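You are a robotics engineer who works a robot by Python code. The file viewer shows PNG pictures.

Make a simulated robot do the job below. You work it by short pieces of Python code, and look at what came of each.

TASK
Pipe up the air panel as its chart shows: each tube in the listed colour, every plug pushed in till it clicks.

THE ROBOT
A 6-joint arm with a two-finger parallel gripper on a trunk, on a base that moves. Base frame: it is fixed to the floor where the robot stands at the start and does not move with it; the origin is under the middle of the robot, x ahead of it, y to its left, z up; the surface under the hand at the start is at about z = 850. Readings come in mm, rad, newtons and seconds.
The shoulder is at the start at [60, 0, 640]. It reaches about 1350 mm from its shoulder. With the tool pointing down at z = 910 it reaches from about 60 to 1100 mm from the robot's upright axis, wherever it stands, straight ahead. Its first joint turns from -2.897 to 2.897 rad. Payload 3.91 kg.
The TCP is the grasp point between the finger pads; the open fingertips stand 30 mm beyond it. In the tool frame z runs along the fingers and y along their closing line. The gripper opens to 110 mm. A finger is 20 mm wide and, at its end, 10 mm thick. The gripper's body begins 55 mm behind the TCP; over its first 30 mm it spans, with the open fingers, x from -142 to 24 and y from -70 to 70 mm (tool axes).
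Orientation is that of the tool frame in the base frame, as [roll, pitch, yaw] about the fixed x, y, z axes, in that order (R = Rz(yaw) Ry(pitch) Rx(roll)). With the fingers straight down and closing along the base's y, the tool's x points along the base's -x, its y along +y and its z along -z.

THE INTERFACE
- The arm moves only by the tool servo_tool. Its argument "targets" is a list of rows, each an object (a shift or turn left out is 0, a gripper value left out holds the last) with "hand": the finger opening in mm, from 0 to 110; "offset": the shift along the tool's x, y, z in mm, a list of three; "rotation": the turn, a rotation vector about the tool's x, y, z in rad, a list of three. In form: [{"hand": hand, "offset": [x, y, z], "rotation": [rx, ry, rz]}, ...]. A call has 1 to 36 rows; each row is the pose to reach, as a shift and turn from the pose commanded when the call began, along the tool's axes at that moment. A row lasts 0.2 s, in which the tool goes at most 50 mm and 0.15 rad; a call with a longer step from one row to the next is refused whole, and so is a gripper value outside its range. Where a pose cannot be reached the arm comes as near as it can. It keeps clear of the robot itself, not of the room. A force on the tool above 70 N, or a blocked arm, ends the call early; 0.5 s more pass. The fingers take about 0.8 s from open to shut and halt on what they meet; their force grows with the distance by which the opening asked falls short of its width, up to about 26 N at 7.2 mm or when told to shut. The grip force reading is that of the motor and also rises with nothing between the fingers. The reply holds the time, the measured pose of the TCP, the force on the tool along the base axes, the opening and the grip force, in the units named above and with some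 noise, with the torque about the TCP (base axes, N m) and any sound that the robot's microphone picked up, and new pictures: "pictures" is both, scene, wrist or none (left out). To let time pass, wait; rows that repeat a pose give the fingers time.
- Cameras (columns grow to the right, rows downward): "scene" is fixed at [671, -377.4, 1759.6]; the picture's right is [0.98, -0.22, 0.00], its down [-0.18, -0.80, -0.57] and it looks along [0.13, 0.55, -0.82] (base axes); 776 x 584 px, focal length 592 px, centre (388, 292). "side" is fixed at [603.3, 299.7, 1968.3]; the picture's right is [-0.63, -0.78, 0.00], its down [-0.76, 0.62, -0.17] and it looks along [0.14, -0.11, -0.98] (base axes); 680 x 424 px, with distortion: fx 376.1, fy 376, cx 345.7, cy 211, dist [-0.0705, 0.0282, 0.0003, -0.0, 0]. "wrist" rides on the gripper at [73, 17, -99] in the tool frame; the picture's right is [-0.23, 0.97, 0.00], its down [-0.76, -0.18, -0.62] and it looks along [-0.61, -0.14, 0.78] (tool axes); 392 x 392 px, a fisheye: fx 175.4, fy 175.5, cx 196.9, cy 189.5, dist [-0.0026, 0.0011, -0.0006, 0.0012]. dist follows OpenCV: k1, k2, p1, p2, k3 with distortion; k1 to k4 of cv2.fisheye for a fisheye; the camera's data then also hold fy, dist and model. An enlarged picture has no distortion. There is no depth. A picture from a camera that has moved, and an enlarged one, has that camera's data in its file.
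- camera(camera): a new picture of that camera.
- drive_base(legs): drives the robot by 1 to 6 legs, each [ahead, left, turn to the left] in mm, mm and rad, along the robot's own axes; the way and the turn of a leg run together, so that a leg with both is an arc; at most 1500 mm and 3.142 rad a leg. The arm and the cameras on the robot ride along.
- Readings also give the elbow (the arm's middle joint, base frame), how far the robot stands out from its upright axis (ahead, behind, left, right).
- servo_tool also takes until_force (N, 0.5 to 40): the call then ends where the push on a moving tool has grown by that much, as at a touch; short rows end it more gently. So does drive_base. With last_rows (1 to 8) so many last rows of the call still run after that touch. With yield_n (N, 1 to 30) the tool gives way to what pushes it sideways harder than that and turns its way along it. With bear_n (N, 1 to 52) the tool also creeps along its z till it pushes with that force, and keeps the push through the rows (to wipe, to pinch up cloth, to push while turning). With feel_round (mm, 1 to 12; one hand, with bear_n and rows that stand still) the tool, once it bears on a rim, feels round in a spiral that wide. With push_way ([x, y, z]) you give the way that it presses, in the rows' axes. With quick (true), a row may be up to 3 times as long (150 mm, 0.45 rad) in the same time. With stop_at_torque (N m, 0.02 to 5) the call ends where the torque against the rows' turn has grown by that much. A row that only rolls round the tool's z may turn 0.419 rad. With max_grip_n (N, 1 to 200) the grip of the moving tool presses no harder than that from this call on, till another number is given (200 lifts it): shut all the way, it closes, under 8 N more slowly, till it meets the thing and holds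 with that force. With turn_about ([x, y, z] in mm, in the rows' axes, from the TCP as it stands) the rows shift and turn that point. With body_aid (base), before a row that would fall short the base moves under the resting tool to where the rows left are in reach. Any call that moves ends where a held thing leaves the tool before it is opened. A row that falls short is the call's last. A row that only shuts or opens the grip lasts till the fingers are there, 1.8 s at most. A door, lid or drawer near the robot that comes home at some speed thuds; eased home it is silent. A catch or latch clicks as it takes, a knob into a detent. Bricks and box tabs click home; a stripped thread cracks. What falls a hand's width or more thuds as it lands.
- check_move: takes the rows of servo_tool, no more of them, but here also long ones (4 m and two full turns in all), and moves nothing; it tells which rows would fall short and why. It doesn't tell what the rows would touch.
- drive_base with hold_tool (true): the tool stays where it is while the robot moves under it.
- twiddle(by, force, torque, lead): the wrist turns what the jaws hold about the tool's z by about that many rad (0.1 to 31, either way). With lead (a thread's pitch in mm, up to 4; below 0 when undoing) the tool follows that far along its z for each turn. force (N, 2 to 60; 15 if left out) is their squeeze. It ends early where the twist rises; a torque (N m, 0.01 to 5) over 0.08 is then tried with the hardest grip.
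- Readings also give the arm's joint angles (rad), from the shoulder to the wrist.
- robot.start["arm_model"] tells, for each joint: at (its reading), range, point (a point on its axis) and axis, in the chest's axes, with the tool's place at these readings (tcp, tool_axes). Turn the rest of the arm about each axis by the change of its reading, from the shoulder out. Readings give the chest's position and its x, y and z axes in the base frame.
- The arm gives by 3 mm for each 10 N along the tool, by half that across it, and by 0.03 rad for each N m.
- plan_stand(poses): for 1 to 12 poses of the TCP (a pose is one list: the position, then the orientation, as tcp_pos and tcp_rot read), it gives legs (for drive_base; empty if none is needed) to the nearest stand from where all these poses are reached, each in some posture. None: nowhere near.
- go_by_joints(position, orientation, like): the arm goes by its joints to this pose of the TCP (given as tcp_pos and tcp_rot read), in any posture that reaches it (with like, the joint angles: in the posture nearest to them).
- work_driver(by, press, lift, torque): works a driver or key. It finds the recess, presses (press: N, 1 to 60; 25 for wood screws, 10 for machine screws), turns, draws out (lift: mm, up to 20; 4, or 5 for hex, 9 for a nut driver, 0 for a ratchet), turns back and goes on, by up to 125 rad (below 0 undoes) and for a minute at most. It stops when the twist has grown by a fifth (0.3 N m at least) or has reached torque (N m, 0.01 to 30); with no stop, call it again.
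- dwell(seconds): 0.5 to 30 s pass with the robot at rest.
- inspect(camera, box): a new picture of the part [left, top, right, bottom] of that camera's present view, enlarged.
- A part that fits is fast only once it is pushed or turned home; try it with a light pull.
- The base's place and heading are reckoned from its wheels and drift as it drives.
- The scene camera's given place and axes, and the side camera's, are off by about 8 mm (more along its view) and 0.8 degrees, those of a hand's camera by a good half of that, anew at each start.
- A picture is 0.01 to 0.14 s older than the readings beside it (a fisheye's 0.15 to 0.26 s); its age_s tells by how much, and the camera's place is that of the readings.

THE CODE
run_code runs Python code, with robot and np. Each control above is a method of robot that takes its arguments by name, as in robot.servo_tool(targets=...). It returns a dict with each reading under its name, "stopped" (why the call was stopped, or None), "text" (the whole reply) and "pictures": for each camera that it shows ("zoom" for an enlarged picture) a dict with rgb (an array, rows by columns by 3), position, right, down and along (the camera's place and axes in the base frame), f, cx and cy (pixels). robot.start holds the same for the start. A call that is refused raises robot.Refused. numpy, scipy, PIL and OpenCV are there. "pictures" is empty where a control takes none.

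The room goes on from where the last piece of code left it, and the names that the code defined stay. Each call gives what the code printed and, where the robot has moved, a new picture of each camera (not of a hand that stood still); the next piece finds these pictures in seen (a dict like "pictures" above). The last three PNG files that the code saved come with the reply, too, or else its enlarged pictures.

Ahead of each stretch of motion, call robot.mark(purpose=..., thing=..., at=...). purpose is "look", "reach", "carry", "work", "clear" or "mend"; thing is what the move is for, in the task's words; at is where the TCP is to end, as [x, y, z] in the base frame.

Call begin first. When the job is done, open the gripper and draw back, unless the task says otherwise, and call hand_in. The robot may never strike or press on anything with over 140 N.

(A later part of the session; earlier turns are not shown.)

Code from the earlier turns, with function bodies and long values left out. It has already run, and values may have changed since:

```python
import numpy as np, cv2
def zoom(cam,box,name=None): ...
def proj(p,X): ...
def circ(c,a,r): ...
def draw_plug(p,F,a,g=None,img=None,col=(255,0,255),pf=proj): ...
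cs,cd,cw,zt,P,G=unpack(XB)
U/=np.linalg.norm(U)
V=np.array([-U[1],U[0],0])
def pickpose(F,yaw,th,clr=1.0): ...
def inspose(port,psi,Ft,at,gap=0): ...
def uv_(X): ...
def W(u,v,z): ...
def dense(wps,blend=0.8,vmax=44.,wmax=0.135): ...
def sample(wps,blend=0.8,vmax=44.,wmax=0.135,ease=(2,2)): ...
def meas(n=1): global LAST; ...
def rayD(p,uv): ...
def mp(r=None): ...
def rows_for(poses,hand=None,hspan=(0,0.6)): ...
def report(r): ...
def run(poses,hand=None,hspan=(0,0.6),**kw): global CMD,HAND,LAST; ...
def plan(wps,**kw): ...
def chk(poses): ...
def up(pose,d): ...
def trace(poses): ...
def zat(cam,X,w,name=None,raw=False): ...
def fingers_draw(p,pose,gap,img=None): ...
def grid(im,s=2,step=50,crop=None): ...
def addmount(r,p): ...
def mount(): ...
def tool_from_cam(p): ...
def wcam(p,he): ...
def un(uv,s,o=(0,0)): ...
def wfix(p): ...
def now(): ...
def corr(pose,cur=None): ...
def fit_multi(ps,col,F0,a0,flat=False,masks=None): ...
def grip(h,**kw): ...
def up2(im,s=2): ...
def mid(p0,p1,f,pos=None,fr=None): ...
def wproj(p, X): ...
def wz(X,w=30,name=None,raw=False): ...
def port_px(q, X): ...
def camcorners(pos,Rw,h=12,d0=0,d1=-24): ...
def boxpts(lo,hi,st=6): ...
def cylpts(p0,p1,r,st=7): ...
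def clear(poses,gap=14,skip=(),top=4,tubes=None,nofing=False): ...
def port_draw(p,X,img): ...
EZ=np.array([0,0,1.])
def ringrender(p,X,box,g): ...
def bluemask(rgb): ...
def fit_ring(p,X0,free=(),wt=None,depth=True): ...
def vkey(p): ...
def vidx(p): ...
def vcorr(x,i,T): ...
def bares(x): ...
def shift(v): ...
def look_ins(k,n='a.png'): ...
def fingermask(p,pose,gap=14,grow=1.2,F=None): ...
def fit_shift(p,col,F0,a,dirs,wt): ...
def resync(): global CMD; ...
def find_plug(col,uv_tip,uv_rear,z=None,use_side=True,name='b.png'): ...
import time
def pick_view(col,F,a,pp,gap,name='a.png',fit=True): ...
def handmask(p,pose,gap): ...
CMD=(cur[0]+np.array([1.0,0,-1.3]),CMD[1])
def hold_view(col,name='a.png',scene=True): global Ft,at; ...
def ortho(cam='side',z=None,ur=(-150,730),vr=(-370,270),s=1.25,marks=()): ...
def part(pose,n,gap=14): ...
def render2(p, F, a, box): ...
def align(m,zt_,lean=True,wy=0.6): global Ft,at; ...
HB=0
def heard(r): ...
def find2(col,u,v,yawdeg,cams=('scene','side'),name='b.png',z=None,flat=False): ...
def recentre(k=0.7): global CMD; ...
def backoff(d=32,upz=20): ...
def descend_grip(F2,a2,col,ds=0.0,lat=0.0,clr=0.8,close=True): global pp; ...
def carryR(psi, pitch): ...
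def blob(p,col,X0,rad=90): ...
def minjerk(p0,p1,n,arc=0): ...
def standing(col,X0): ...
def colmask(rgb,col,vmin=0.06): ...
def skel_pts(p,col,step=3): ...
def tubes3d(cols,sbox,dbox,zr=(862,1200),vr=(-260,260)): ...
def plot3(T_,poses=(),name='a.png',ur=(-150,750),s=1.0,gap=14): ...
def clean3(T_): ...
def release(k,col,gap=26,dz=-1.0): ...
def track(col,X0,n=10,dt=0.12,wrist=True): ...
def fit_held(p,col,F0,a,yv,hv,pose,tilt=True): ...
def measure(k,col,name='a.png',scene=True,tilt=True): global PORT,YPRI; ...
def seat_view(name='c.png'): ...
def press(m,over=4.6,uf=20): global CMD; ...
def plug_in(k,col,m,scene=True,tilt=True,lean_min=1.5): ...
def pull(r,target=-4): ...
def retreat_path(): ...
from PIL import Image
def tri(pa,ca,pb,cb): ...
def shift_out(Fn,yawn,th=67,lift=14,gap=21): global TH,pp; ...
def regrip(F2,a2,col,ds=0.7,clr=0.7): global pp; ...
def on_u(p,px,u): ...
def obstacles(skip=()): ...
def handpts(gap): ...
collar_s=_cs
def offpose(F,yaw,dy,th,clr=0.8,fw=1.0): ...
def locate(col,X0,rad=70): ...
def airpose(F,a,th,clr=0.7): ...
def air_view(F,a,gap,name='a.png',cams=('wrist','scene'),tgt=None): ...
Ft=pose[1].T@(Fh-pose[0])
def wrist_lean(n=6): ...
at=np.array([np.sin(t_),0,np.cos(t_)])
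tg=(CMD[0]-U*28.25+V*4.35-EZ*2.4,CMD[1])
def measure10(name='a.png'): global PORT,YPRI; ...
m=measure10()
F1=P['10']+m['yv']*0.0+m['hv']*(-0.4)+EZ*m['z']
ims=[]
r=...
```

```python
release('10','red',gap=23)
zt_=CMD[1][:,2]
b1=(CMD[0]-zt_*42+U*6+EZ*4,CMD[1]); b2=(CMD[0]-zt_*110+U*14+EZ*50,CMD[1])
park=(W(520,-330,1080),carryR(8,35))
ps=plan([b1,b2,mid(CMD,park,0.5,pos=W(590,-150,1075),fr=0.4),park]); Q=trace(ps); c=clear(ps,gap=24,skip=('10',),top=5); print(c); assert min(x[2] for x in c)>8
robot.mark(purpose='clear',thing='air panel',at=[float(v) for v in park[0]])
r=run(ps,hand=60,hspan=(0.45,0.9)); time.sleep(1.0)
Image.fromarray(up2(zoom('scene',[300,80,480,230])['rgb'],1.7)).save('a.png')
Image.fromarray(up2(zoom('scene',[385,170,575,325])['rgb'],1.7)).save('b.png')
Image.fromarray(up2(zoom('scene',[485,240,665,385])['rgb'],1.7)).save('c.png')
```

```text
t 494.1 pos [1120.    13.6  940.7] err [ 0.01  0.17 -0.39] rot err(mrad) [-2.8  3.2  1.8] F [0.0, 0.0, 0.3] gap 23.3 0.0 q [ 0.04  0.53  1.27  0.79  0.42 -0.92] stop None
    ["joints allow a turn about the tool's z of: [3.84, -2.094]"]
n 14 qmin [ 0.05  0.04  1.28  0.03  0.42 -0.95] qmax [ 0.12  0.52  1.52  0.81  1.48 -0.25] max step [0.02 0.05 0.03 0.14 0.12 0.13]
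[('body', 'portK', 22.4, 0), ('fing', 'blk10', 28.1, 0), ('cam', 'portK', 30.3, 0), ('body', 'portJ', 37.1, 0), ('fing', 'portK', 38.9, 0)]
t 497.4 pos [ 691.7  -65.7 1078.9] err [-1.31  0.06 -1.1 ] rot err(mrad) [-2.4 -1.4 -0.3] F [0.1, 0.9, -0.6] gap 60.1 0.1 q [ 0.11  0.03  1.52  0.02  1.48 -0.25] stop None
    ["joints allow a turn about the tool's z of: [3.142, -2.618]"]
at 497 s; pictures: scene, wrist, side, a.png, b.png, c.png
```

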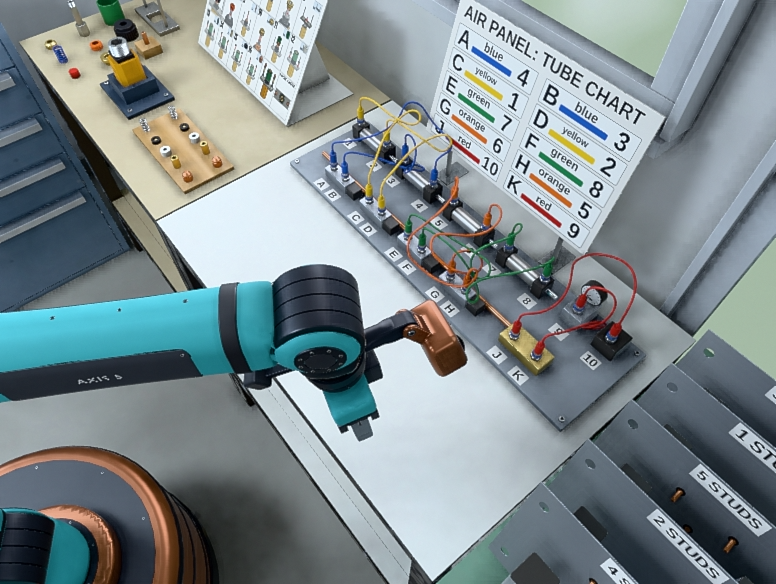

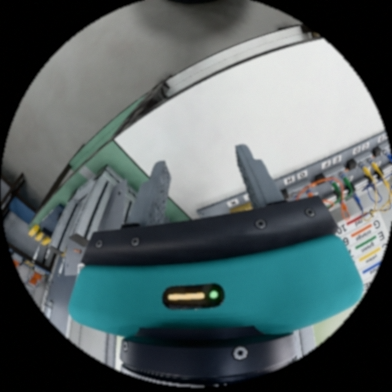

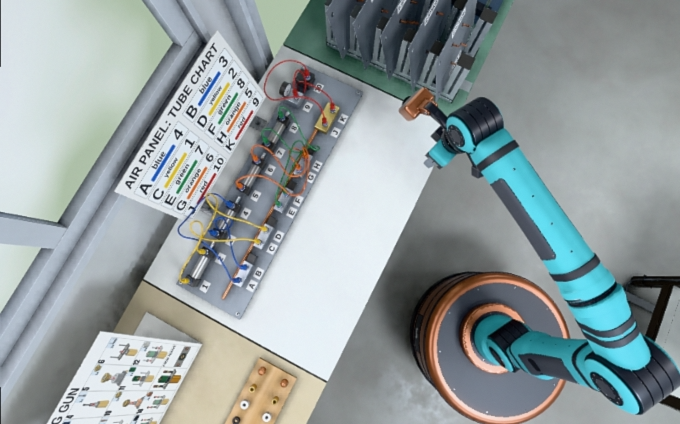

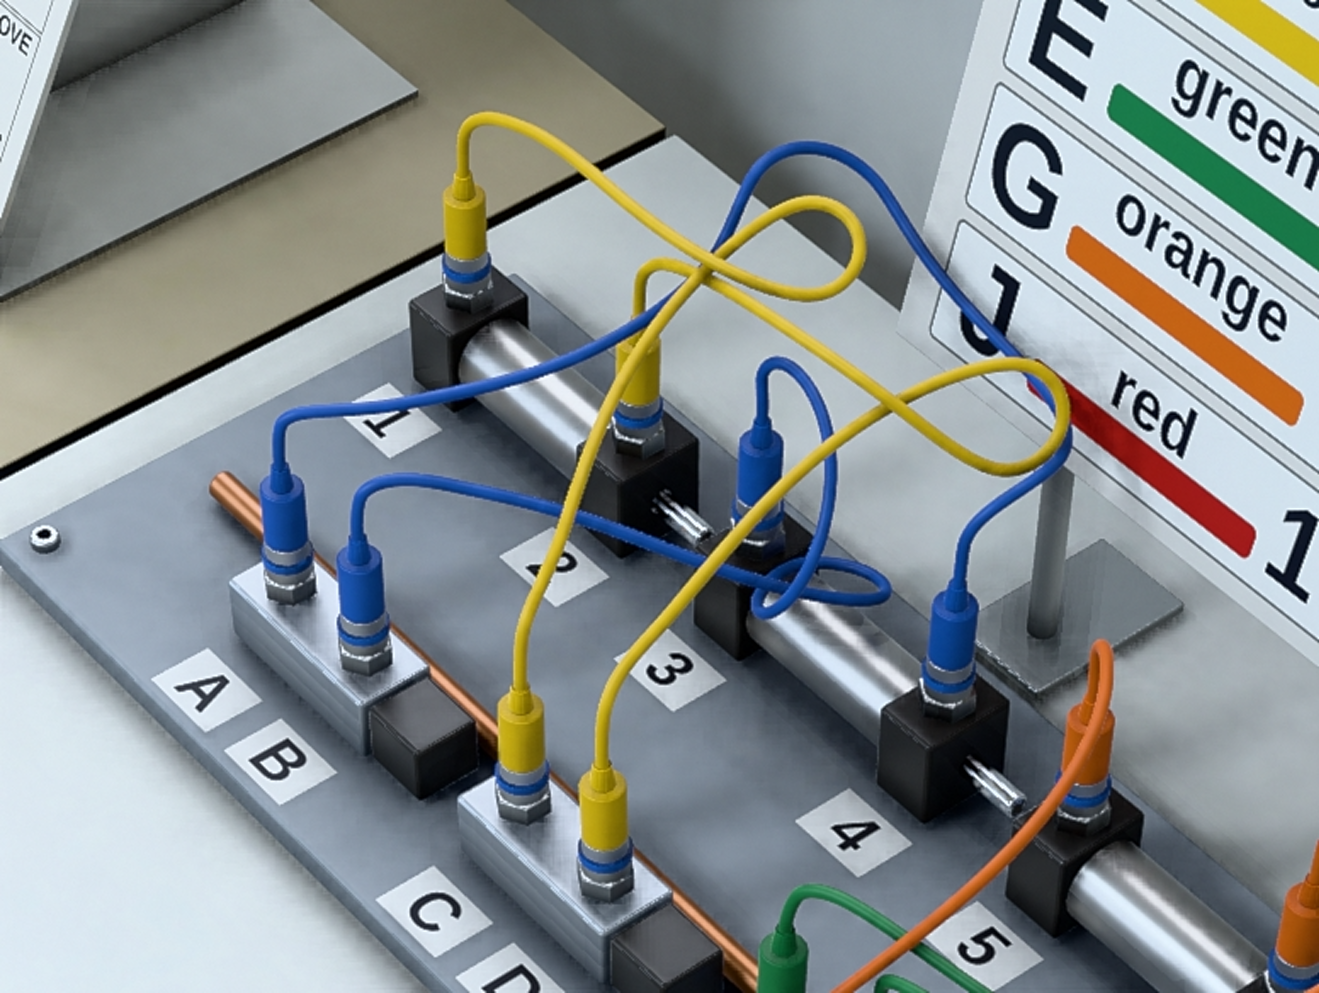

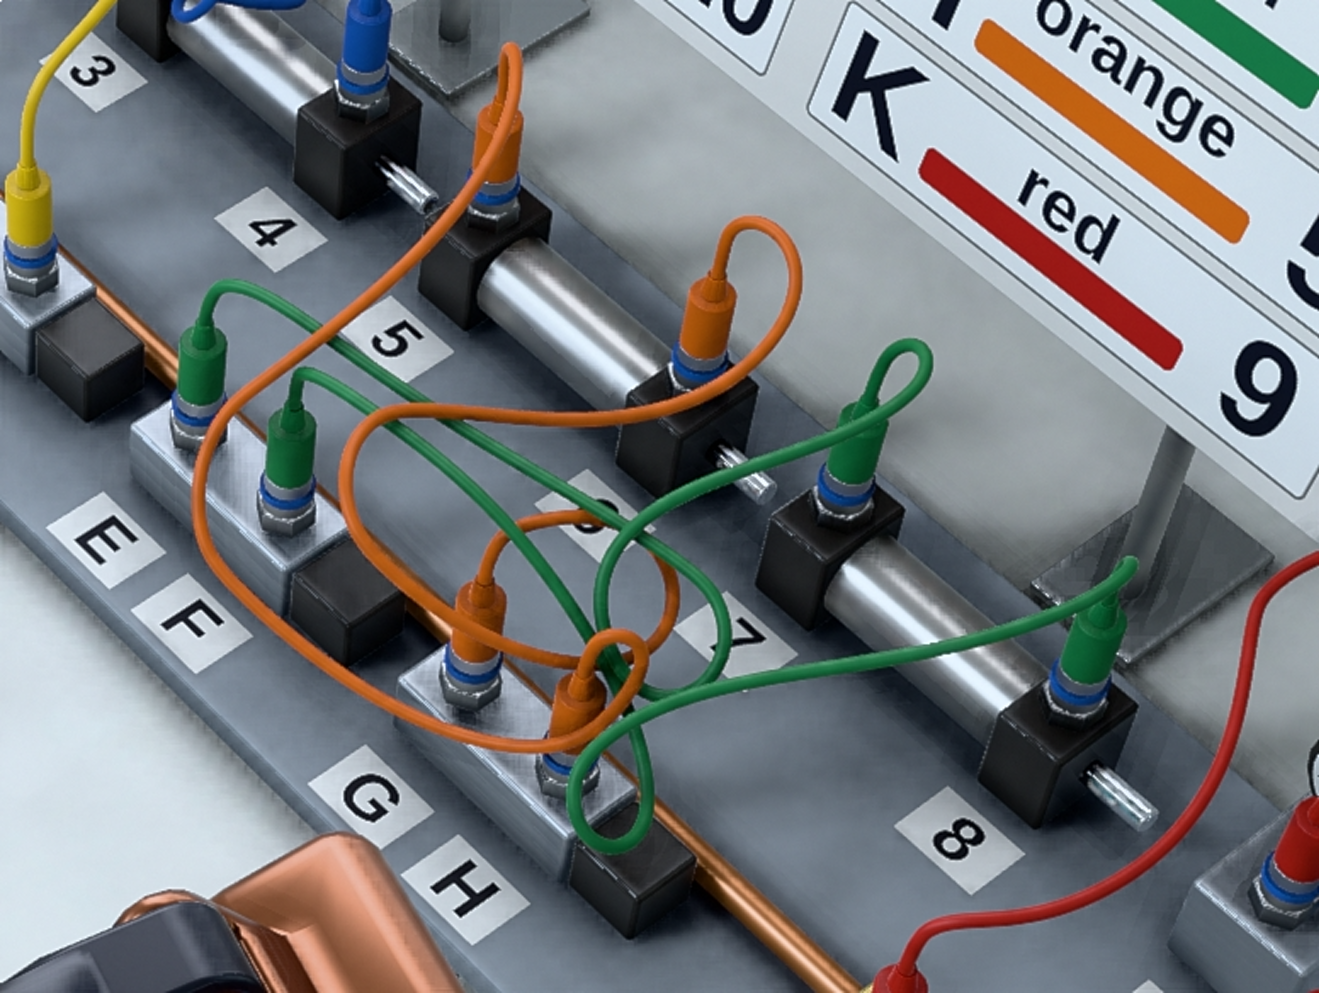

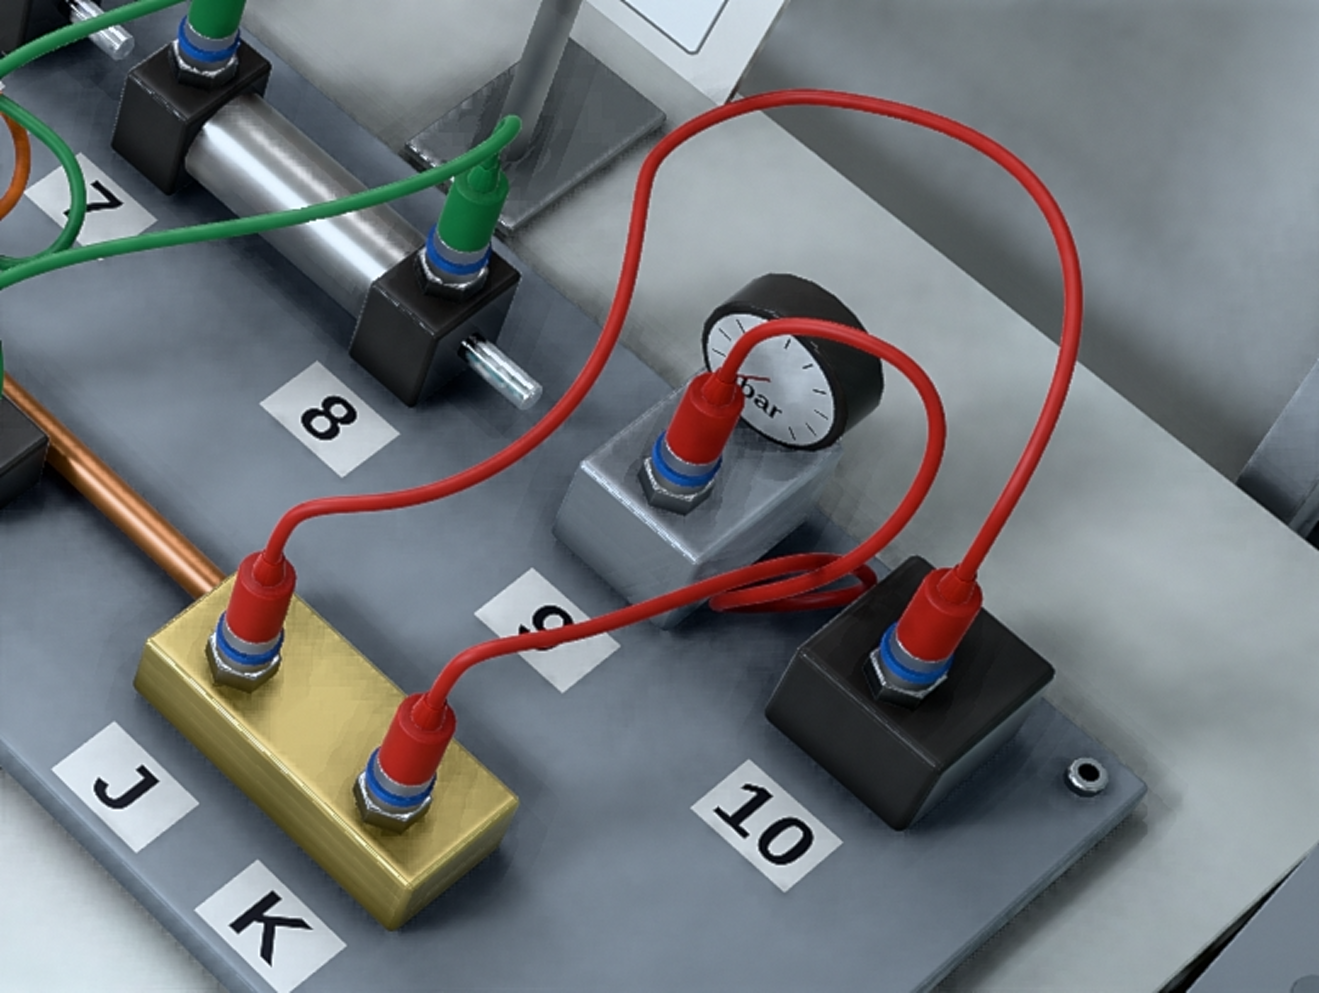

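```python
rows=[]
for ks in (list('ABCDEFGHJK'),[str(i) for i in range(1,11)]):
    row=[]
    for k in ks:
        q=zat('scene',P[k]+EZ*10,26); im=np.ascontiguousarray(q['rgb'].copy())
        for s_ in (5,26): cv2.polylines(im,[(proj(q,circ(P[k]+EZ*s_,EZ,6.9))*16).astype(np.int32)],True,(255,0,255),1,cv2.LINE_AA,4)
        c=proj(q,P[k]+EZ*10).astype(int); sc=q['f']/((P[k]-q['position'])@q['along']); w,h=int(15*sc),int(22*sc)
        t=cv2.resize(im[max(0,c[1]-h):c[1]+h,max(0,c[0]-w):c[0]+w],(240,352),interpolation=cv2.INTER_AREA); cv2.putText(t,k,(4,24),0,0.8,(255,255,255),2); row.append(t)
    rows.append(row)
Image.fromarray(np.vstack([np.hstack(rows[0][:5]),np.hstack(rows[0][5:])])).save('a.png')
Image.fromarray(np.vstack([np.hstack(rows[1][:5]),np.hstack(rows[1][5:])])).save('b.png')
s0=robot.start['pictures']['scene']['rgb']; s1=robot.camera(camera='scene')['pictures']['scene']['rgb']
Image.fromarray(np.hstack([s0,s1])).save('c.png')
```

```text
at 497 s; pictures: a.png, b.png, c.png
```

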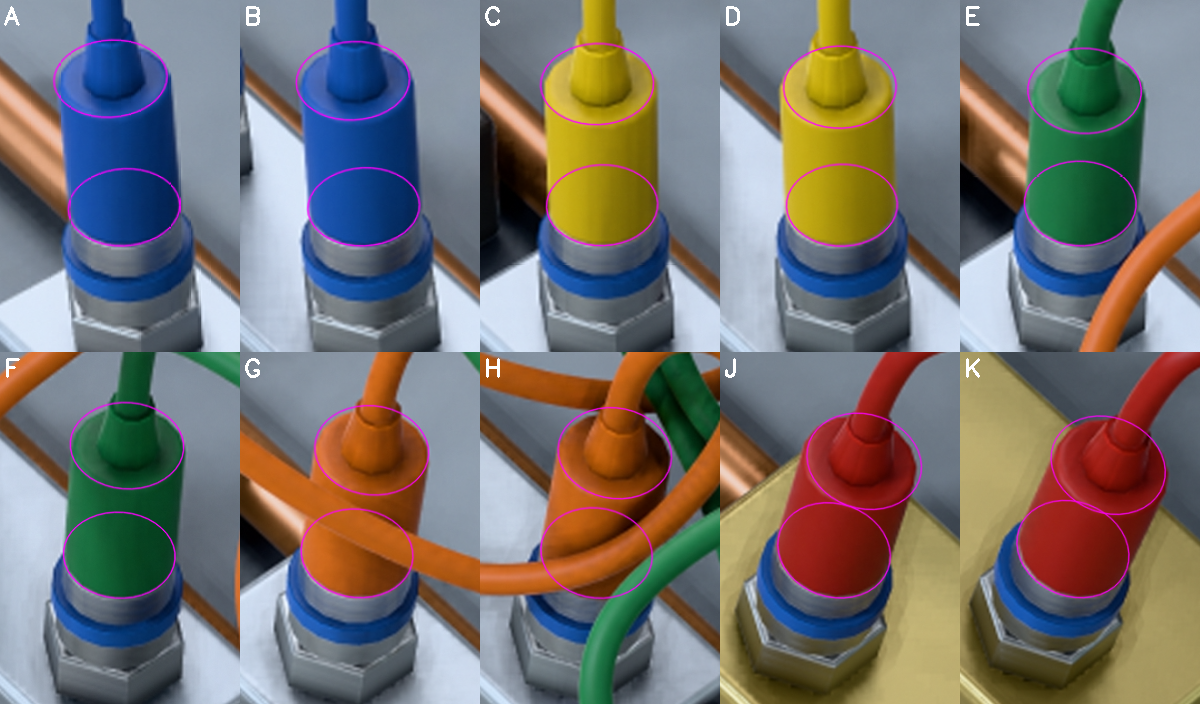

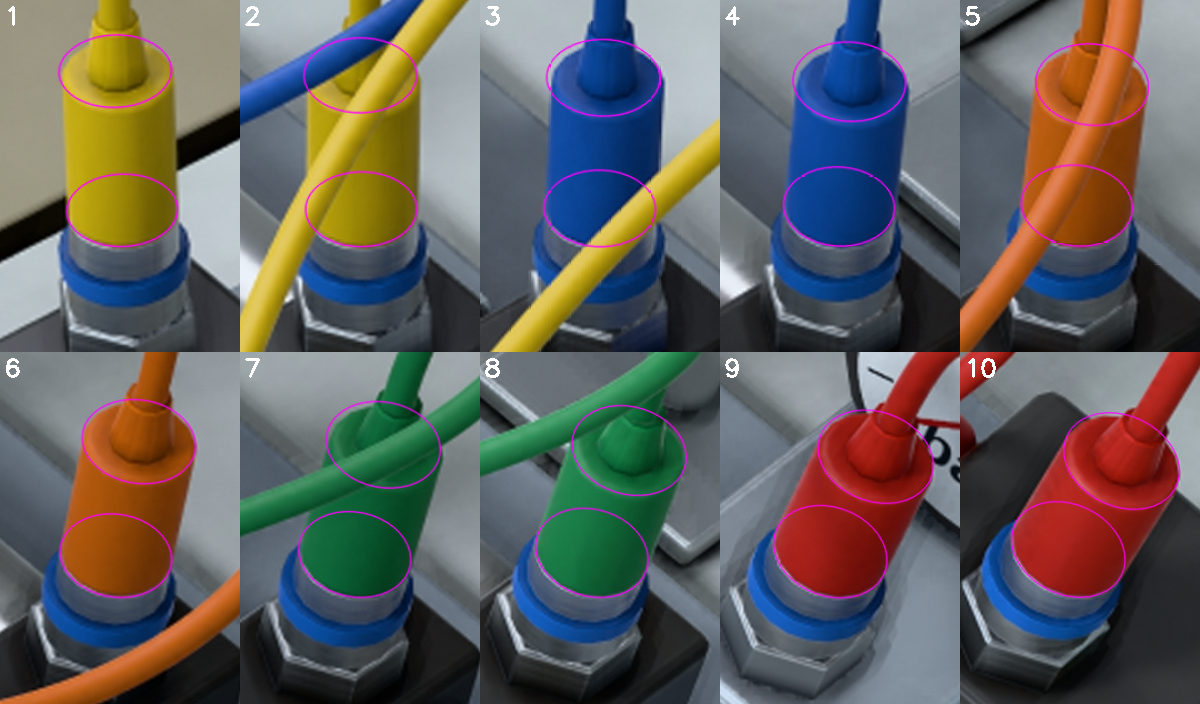

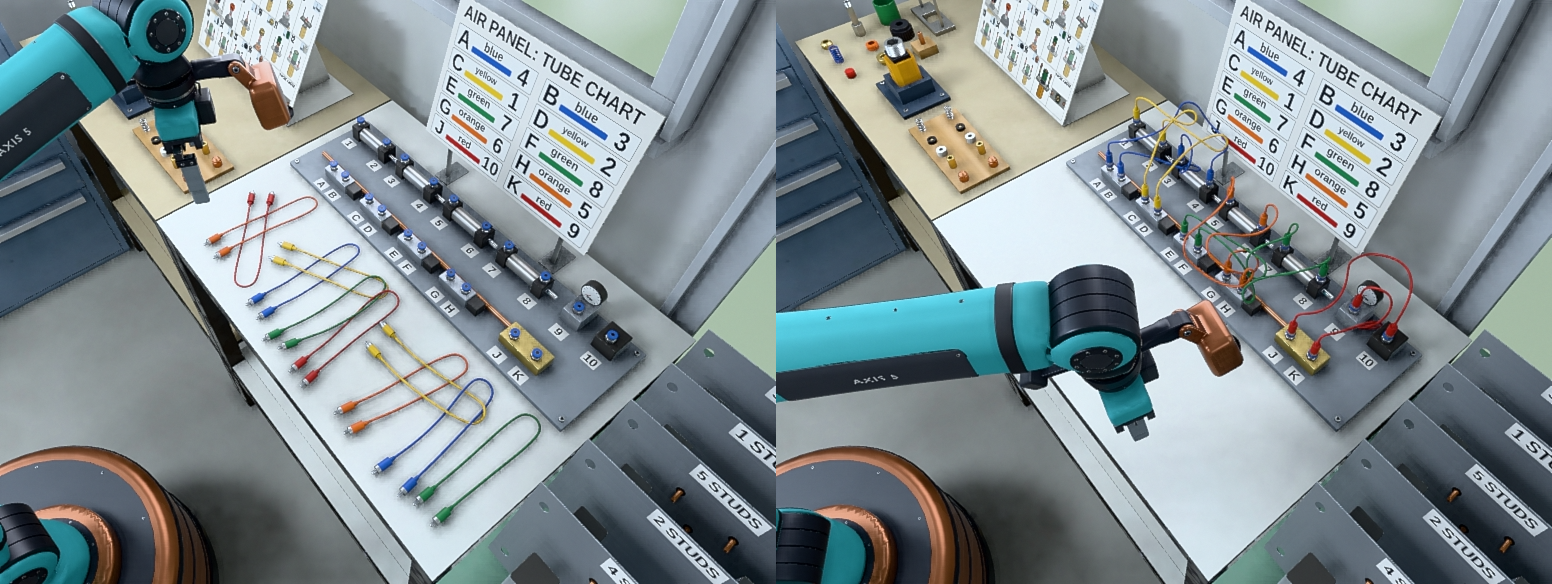

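Request:
hand_in()

```text
Handed in.
```

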